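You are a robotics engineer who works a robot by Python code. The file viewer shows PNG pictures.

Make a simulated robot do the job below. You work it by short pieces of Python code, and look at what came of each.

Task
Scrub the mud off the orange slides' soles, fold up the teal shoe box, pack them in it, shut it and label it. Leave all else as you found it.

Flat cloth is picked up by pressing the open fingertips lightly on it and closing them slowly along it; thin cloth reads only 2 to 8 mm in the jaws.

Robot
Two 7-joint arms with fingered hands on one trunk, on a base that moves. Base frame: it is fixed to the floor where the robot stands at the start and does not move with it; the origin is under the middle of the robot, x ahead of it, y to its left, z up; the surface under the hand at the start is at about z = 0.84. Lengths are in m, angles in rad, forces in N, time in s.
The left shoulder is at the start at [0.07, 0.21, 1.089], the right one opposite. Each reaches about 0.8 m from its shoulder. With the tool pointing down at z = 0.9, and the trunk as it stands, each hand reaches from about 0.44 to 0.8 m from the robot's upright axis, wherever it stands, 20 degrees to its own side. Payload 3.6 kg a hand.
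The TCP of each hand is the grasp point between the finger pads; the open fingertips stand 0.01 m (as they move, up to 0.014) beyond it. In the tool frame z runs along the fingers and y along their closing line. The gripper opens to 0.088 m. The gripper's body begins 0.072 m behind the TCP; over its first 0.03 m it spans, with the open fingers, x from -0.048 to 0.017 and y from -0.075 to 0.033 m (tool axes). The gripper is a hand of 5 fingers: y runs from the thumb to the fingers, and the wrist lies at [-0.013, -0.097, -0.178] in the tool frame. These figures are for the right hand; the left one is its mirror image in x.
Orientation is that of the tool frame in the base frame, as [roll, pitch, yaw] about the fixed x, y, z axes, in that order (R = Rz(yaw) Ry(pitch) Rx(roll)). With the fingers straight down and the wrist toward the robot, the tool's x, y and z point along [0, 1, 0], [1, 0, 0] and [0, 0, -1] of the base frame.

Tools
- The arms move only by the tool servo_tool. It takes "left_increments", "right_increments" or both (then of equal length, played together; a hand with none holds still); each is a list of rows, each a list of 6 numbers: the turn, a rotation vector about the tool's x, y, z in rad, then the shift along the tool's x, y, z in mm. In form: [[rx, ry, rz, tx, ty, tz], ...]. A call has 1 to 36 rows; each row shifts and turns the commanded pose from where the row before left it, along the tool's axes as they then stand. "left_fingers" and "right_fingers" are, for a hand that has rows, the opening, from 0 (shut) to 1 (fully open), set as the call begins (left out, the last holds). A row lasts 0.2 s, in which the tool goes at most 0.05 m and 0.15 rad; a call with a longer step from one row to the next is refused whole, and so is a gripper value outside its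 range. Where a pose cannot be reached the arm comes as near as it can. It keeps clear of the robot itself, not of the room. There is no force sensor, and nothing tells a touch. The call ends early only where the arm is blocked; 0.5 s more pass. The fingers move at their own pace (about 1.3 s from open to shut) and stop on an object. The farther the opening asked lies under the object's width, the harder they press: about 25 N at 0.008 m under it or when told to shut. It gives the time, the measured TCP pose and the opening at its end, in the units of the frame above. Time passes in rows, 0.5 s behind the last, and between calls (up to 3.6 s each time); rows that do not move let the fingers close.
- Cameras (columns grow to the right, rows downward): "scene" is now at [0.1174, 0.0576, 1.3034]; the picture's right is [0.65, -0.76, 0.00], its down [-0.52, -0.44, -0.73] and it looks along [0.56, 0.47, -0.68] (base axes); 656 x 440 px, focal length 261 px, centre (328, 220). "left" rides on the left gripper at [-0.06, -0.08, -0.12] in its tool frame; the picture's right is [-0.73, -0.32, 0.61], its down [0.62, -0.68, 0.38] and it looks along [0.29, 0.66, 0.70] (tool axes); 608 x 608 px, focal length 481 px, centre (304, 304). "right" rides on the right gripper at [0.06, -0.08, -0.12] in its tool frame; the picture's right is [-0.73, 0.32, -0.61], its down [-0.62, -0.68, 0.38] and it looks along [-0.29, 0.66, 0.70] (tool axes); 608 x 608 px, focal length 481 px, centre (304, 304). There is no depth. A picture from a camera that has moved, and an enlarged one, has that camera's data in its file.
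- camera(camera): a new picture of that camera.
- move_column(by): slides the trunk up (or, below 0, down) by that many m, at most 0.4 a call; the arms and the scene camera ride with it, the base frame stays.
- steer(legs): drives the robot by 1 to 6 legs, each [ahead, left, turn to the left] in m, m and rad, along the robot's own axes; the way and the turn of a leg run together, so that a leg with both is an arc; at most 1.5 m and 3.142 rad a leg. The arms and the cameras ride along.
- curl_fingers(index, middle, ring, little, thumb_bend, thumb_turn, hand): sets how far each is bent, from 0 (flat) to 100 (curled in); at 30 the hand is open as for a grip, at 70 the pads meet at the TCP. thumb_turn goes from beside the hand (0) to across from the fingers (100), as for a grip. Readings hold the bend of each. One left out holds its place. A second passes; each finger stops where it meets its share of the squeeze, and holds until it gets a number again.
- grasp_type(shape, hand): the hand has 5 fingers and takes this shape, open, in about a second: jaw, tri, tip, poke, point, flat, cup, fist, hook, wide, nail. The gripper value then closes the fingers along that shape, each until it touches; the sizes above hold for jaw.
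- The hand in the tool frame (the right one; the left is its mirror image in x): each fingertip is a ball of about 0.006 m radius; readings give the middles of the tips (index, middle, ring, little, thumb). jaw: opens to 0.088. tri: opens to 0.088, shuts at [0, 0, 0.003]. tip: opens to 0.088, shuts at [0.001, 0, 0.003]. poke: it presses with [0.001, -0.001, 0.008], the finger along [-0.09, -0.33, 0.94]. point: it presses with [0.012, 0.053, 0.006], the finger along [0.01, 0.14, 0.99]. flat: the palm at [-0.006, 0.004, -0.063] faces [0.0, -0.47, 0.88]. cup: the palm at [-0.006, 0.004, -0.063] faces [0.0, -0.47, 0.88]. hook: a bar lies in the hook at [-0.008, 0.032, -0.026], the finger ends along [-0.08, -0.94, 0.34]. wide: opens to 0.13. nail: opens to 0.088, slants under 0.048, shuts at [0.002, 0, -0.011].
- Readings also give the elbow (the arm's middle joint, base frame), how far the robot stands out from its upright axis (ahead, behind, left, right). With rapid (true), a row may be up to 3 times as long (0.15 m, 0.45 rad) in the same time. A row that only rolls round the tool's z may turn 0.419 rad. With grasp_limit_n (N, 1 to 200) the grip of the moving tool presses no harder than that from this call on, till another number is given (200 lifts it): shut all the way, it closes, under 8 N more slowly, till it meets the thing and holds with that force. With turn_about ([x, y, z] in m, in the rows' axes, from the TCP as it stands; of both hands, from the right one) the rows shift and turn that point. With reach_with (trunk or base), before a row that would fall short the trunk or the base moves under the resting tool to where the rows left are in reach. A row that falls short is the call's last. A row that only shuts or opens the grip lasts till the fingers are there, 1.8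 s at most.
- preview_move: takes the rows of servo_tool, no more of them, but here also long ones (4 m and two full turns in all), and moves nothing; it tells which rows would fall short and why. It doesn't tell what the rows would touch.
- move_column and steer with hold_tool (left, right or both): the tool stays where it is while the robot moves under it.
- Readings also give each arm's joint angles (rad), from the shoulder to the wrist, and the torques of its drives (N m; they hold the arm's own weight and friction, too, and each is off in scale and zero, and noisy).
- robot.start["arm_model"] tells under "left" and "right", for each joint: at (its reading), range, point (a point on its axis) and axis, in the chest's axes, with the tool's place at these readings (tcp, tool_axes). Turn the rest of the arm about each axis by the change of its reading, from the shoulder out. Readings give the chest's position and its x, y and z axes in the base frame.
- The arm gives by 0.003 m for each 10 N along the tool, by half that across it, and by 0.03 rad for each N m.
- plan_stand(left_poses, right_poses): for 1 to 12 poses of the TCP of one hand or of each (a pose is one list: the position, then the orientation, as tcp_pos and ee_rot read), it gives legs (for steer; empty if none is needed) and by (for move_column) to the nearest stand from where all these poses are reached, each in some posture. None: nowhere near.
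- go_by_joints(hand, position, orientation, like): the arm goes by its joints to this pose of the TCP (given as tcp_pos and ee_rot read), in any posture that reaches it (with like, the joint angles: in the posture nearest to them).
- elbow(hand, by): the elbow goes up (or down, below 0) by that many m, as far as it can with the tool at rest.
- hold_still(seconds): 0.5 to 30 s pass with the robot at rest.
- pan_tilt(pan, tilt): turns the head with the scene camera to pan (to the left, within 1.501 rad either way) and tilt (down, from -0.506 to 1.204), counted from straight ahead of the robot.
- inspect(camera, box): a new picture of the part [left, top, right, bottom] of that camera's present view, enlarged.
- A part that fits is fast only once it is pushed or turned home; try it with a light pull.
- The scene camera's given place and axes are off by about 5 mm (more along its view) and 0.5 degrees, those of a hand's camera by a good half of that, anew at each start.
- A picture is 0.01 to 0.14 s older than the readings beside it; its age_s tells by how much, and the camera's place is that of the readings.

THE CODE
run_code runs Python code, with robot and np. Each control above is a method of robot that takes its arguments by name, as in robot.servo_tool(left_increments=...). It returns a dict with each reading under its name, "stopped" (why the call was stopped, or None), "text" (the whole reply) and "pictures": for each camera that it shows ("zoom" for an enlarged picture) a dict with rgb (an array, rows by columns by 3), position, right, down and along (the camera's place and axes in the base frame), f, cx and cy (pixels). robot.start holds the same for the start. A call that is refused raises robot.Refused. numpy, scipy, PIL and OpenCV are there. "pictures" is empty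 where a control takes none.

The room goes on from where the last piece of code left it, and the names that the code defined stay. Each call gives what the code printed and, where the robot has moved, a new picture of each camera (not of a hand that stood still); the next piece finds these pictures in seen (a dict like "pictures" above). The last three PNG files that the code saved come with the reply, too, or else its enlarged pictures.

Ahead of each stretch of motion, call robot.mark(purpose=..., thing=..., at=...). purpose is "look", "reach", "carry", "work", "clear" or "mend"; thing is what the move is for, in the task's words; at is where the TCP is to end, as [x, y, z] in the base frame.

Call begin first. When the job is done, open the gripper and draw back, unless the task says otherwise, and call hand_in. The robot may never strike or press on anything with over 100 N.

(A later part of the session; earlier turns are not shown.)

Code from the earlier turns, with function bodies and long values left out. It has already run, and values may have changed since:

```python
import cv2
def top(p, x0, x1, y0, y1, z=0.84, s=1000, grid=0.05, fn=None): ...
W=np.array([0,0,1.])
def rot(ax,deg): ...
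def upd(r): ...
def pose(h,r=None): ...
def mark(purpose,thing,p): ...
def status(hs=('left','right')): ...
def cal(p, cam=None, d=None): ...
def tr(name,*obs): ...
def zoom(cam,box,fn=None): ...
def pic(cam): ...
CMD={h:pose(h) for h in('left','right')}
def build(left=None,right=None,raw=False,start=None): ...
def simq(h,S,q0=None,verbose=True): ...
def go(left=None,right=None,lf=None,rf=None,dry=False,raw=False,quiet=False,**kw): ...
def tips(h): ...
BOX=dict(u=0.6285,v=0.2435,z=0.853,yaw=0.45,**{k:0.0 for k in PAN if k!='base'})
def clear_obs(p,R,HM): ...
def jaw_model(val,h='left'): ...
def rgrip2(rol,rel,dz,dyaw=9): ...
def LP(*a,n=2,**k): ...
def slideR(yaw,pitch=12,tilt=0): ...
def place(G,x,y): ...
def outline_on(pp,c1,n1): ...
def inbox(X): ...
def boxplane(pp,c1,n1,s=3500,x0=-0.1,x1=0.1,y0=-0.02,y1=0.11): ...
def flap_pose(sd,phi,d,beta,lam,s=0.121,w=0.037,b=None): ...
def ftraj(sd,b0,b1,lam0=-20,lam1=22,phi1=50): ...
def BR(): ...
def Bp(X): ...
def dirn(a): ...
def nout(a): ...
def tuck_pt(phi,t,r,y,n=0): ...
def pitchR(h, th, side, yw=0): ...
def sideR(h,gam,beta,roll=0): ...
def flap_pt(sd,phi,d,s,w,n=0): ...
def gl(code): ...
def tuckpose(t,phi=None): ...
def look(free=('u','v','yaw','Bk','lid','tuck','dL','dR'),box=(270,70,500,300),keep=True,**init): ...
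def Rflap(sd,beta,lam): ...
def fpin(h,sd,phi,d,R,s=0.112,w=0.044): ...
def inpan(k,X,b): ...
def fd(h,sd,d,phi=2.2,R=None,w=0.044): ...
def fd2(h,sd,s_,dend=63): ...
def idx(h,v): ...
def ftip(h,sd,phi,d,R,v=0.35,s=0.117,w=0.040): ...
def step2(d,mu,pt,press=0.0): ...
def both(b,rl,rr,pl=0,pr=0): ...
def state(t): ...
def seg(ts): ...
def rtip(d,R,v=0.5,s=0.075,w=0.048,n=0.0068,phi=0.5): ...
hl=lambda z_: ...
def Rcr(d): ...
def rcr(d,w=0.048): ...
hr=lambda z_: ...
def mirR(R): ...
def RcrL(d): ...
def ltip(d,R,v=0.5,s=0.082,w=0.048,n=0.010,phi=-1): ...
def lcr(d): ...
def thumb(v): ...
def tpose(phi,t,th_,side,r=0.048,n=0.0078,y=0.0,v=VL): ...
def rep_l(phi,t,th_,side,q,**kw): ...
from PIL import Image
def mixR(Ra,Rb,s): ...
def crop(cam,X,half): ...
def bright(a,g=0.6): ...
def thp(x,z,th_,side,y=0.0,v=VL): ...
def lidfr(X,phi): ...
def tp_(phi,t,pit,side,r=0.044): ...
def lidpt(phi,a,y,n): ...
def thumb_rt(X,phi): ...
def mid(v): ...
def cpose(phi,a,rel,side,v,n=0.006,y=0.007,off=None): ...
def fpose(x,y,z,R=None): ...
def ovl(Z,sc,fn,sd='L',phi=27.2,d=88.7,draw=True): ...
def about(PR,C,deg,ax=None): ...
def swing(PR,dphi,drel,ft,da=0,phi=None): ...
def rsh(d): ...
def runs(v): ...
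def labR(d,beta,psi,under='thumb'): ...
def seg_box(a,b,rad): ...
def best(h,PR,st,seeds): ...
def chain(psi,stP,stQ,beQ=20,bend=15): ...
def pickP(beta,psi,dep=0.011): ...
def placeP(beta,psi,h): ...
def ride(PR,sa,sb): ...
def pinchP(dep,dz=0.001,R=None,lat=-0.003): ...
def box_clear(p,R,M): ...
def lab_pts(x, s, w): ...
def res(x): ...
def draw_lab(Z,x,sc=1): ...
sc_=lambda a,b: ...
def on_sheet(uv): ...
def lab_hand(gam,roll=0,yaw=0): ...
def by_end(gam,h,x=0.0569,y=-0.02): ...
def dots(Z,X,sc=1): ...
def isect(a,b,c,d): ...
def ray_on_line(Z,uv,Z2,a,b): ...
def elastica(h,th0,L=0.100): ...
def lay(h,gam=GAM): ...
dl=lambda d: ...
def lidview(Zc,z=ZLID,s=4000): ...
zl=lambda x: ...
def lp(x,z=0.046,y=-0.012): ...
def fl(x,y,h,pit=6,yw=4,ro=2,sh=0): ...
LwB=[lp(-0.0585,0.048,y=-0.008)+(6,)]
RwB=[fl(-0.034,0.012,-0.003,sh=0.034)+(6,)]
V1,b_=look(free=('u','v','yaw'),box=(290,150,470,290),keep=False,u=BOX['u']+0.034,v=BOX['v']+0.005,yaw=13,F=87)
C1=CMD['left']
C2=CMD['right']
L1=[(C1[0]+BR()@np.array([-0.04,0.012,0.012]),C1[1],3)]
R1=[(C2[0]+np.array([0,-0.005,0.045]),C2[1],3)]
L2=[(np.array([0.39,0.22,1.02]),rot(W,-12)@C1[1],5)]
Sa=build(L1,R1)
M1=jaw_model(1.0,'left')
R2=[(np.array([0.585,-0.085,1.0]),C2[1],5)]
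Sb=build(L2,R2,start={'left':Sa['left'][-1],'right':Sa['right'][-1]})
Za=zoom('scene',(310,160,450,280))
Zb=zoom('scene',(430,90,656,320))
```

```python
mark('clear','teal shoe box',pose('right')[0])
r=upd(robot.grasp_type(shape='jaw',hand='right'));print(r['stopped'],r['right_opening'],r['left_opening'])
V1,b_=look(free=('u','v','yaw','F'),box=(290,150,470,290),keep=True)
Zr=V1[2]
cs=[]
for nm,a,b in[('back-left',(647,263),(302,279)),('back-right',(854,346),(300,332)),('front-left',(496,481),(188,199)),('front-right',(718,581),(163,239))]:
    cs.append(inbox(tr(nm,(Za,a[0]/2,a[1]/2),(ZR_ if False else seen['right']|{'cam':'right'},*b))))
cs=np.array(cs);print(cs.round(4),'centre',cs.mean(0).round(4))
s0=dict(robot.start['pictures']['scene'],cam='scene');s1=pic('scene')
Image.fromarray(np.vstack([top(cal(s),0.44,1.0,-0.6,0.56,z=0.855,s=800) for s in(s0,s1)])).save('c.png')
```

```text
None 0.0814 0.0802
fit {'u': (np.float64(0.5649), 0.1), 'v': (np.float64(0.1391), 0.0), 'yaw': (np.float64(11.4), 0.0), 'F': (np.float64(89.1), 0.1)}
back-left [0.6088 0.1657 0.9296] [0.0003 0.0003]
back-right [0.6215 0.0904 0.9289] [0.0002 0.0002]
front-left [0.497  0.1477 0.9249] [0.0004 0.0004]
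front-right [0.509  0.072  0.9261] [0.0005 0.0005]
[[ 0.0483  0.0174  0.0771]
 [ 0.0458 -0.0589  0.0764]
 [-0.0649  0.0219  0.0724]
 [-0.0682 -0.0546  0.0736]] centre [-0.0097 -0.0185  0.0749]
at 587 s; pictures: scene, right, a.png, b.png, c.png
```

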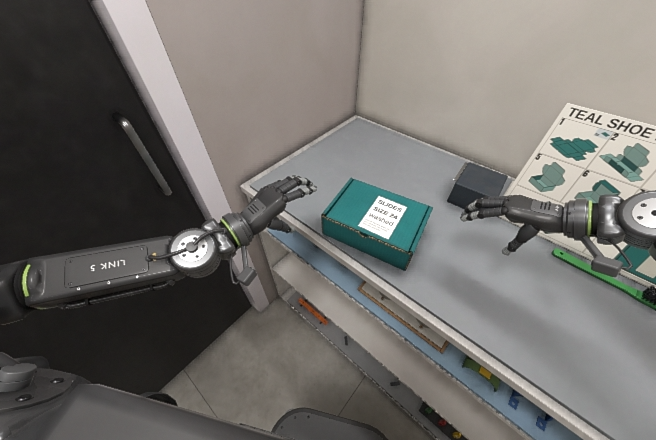

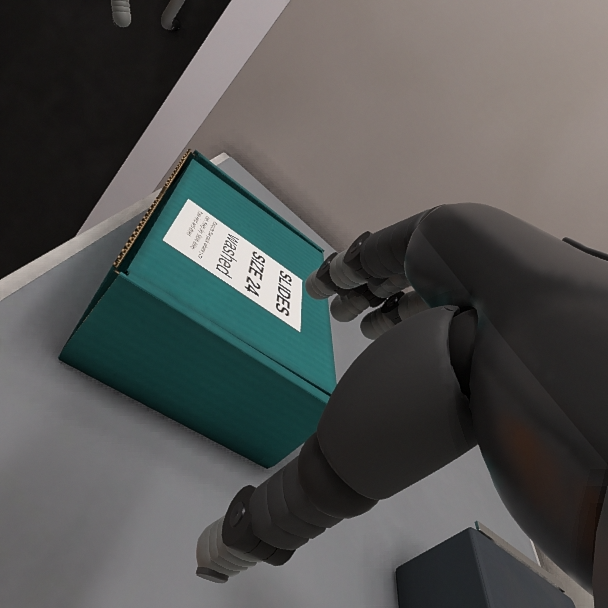

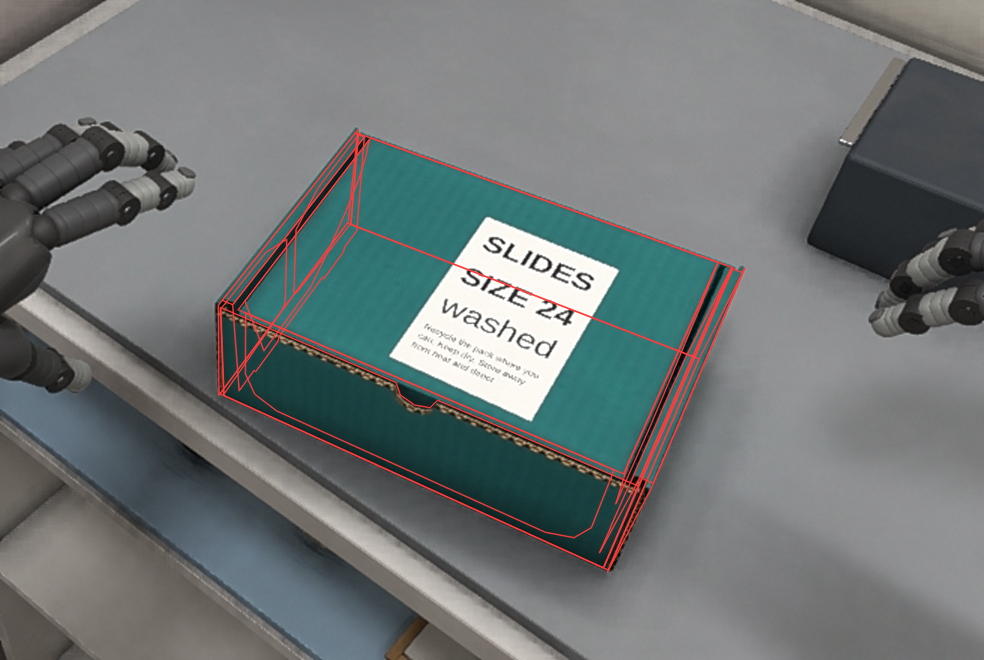

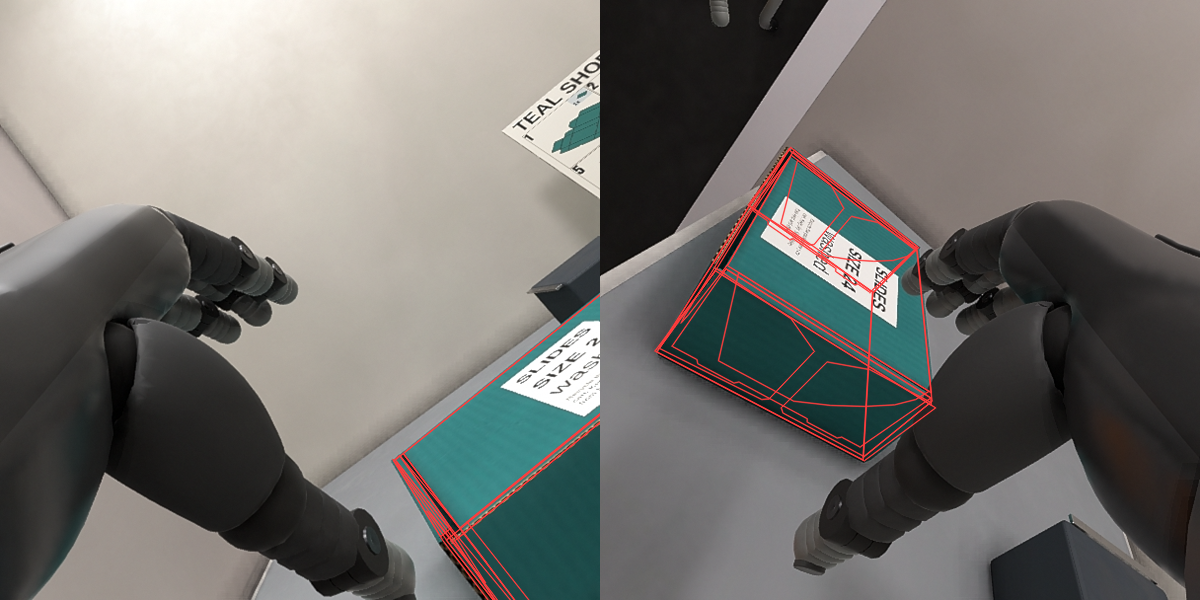

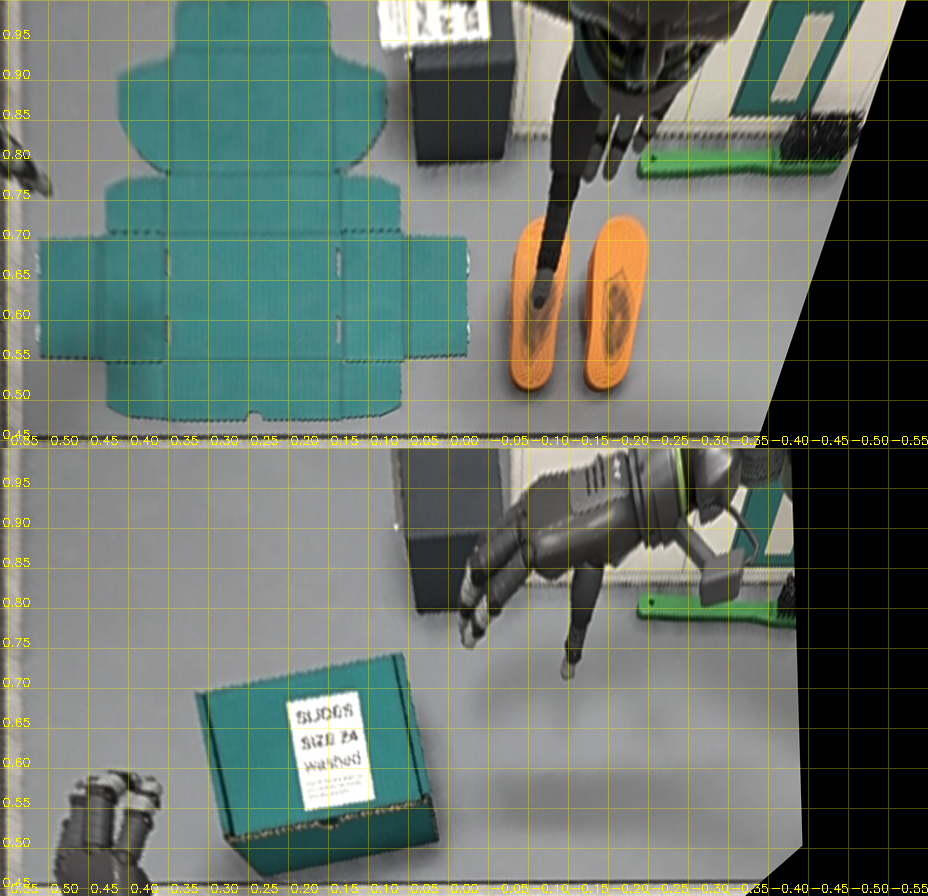

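Request:
hand_in()

```text
Handed in.
```

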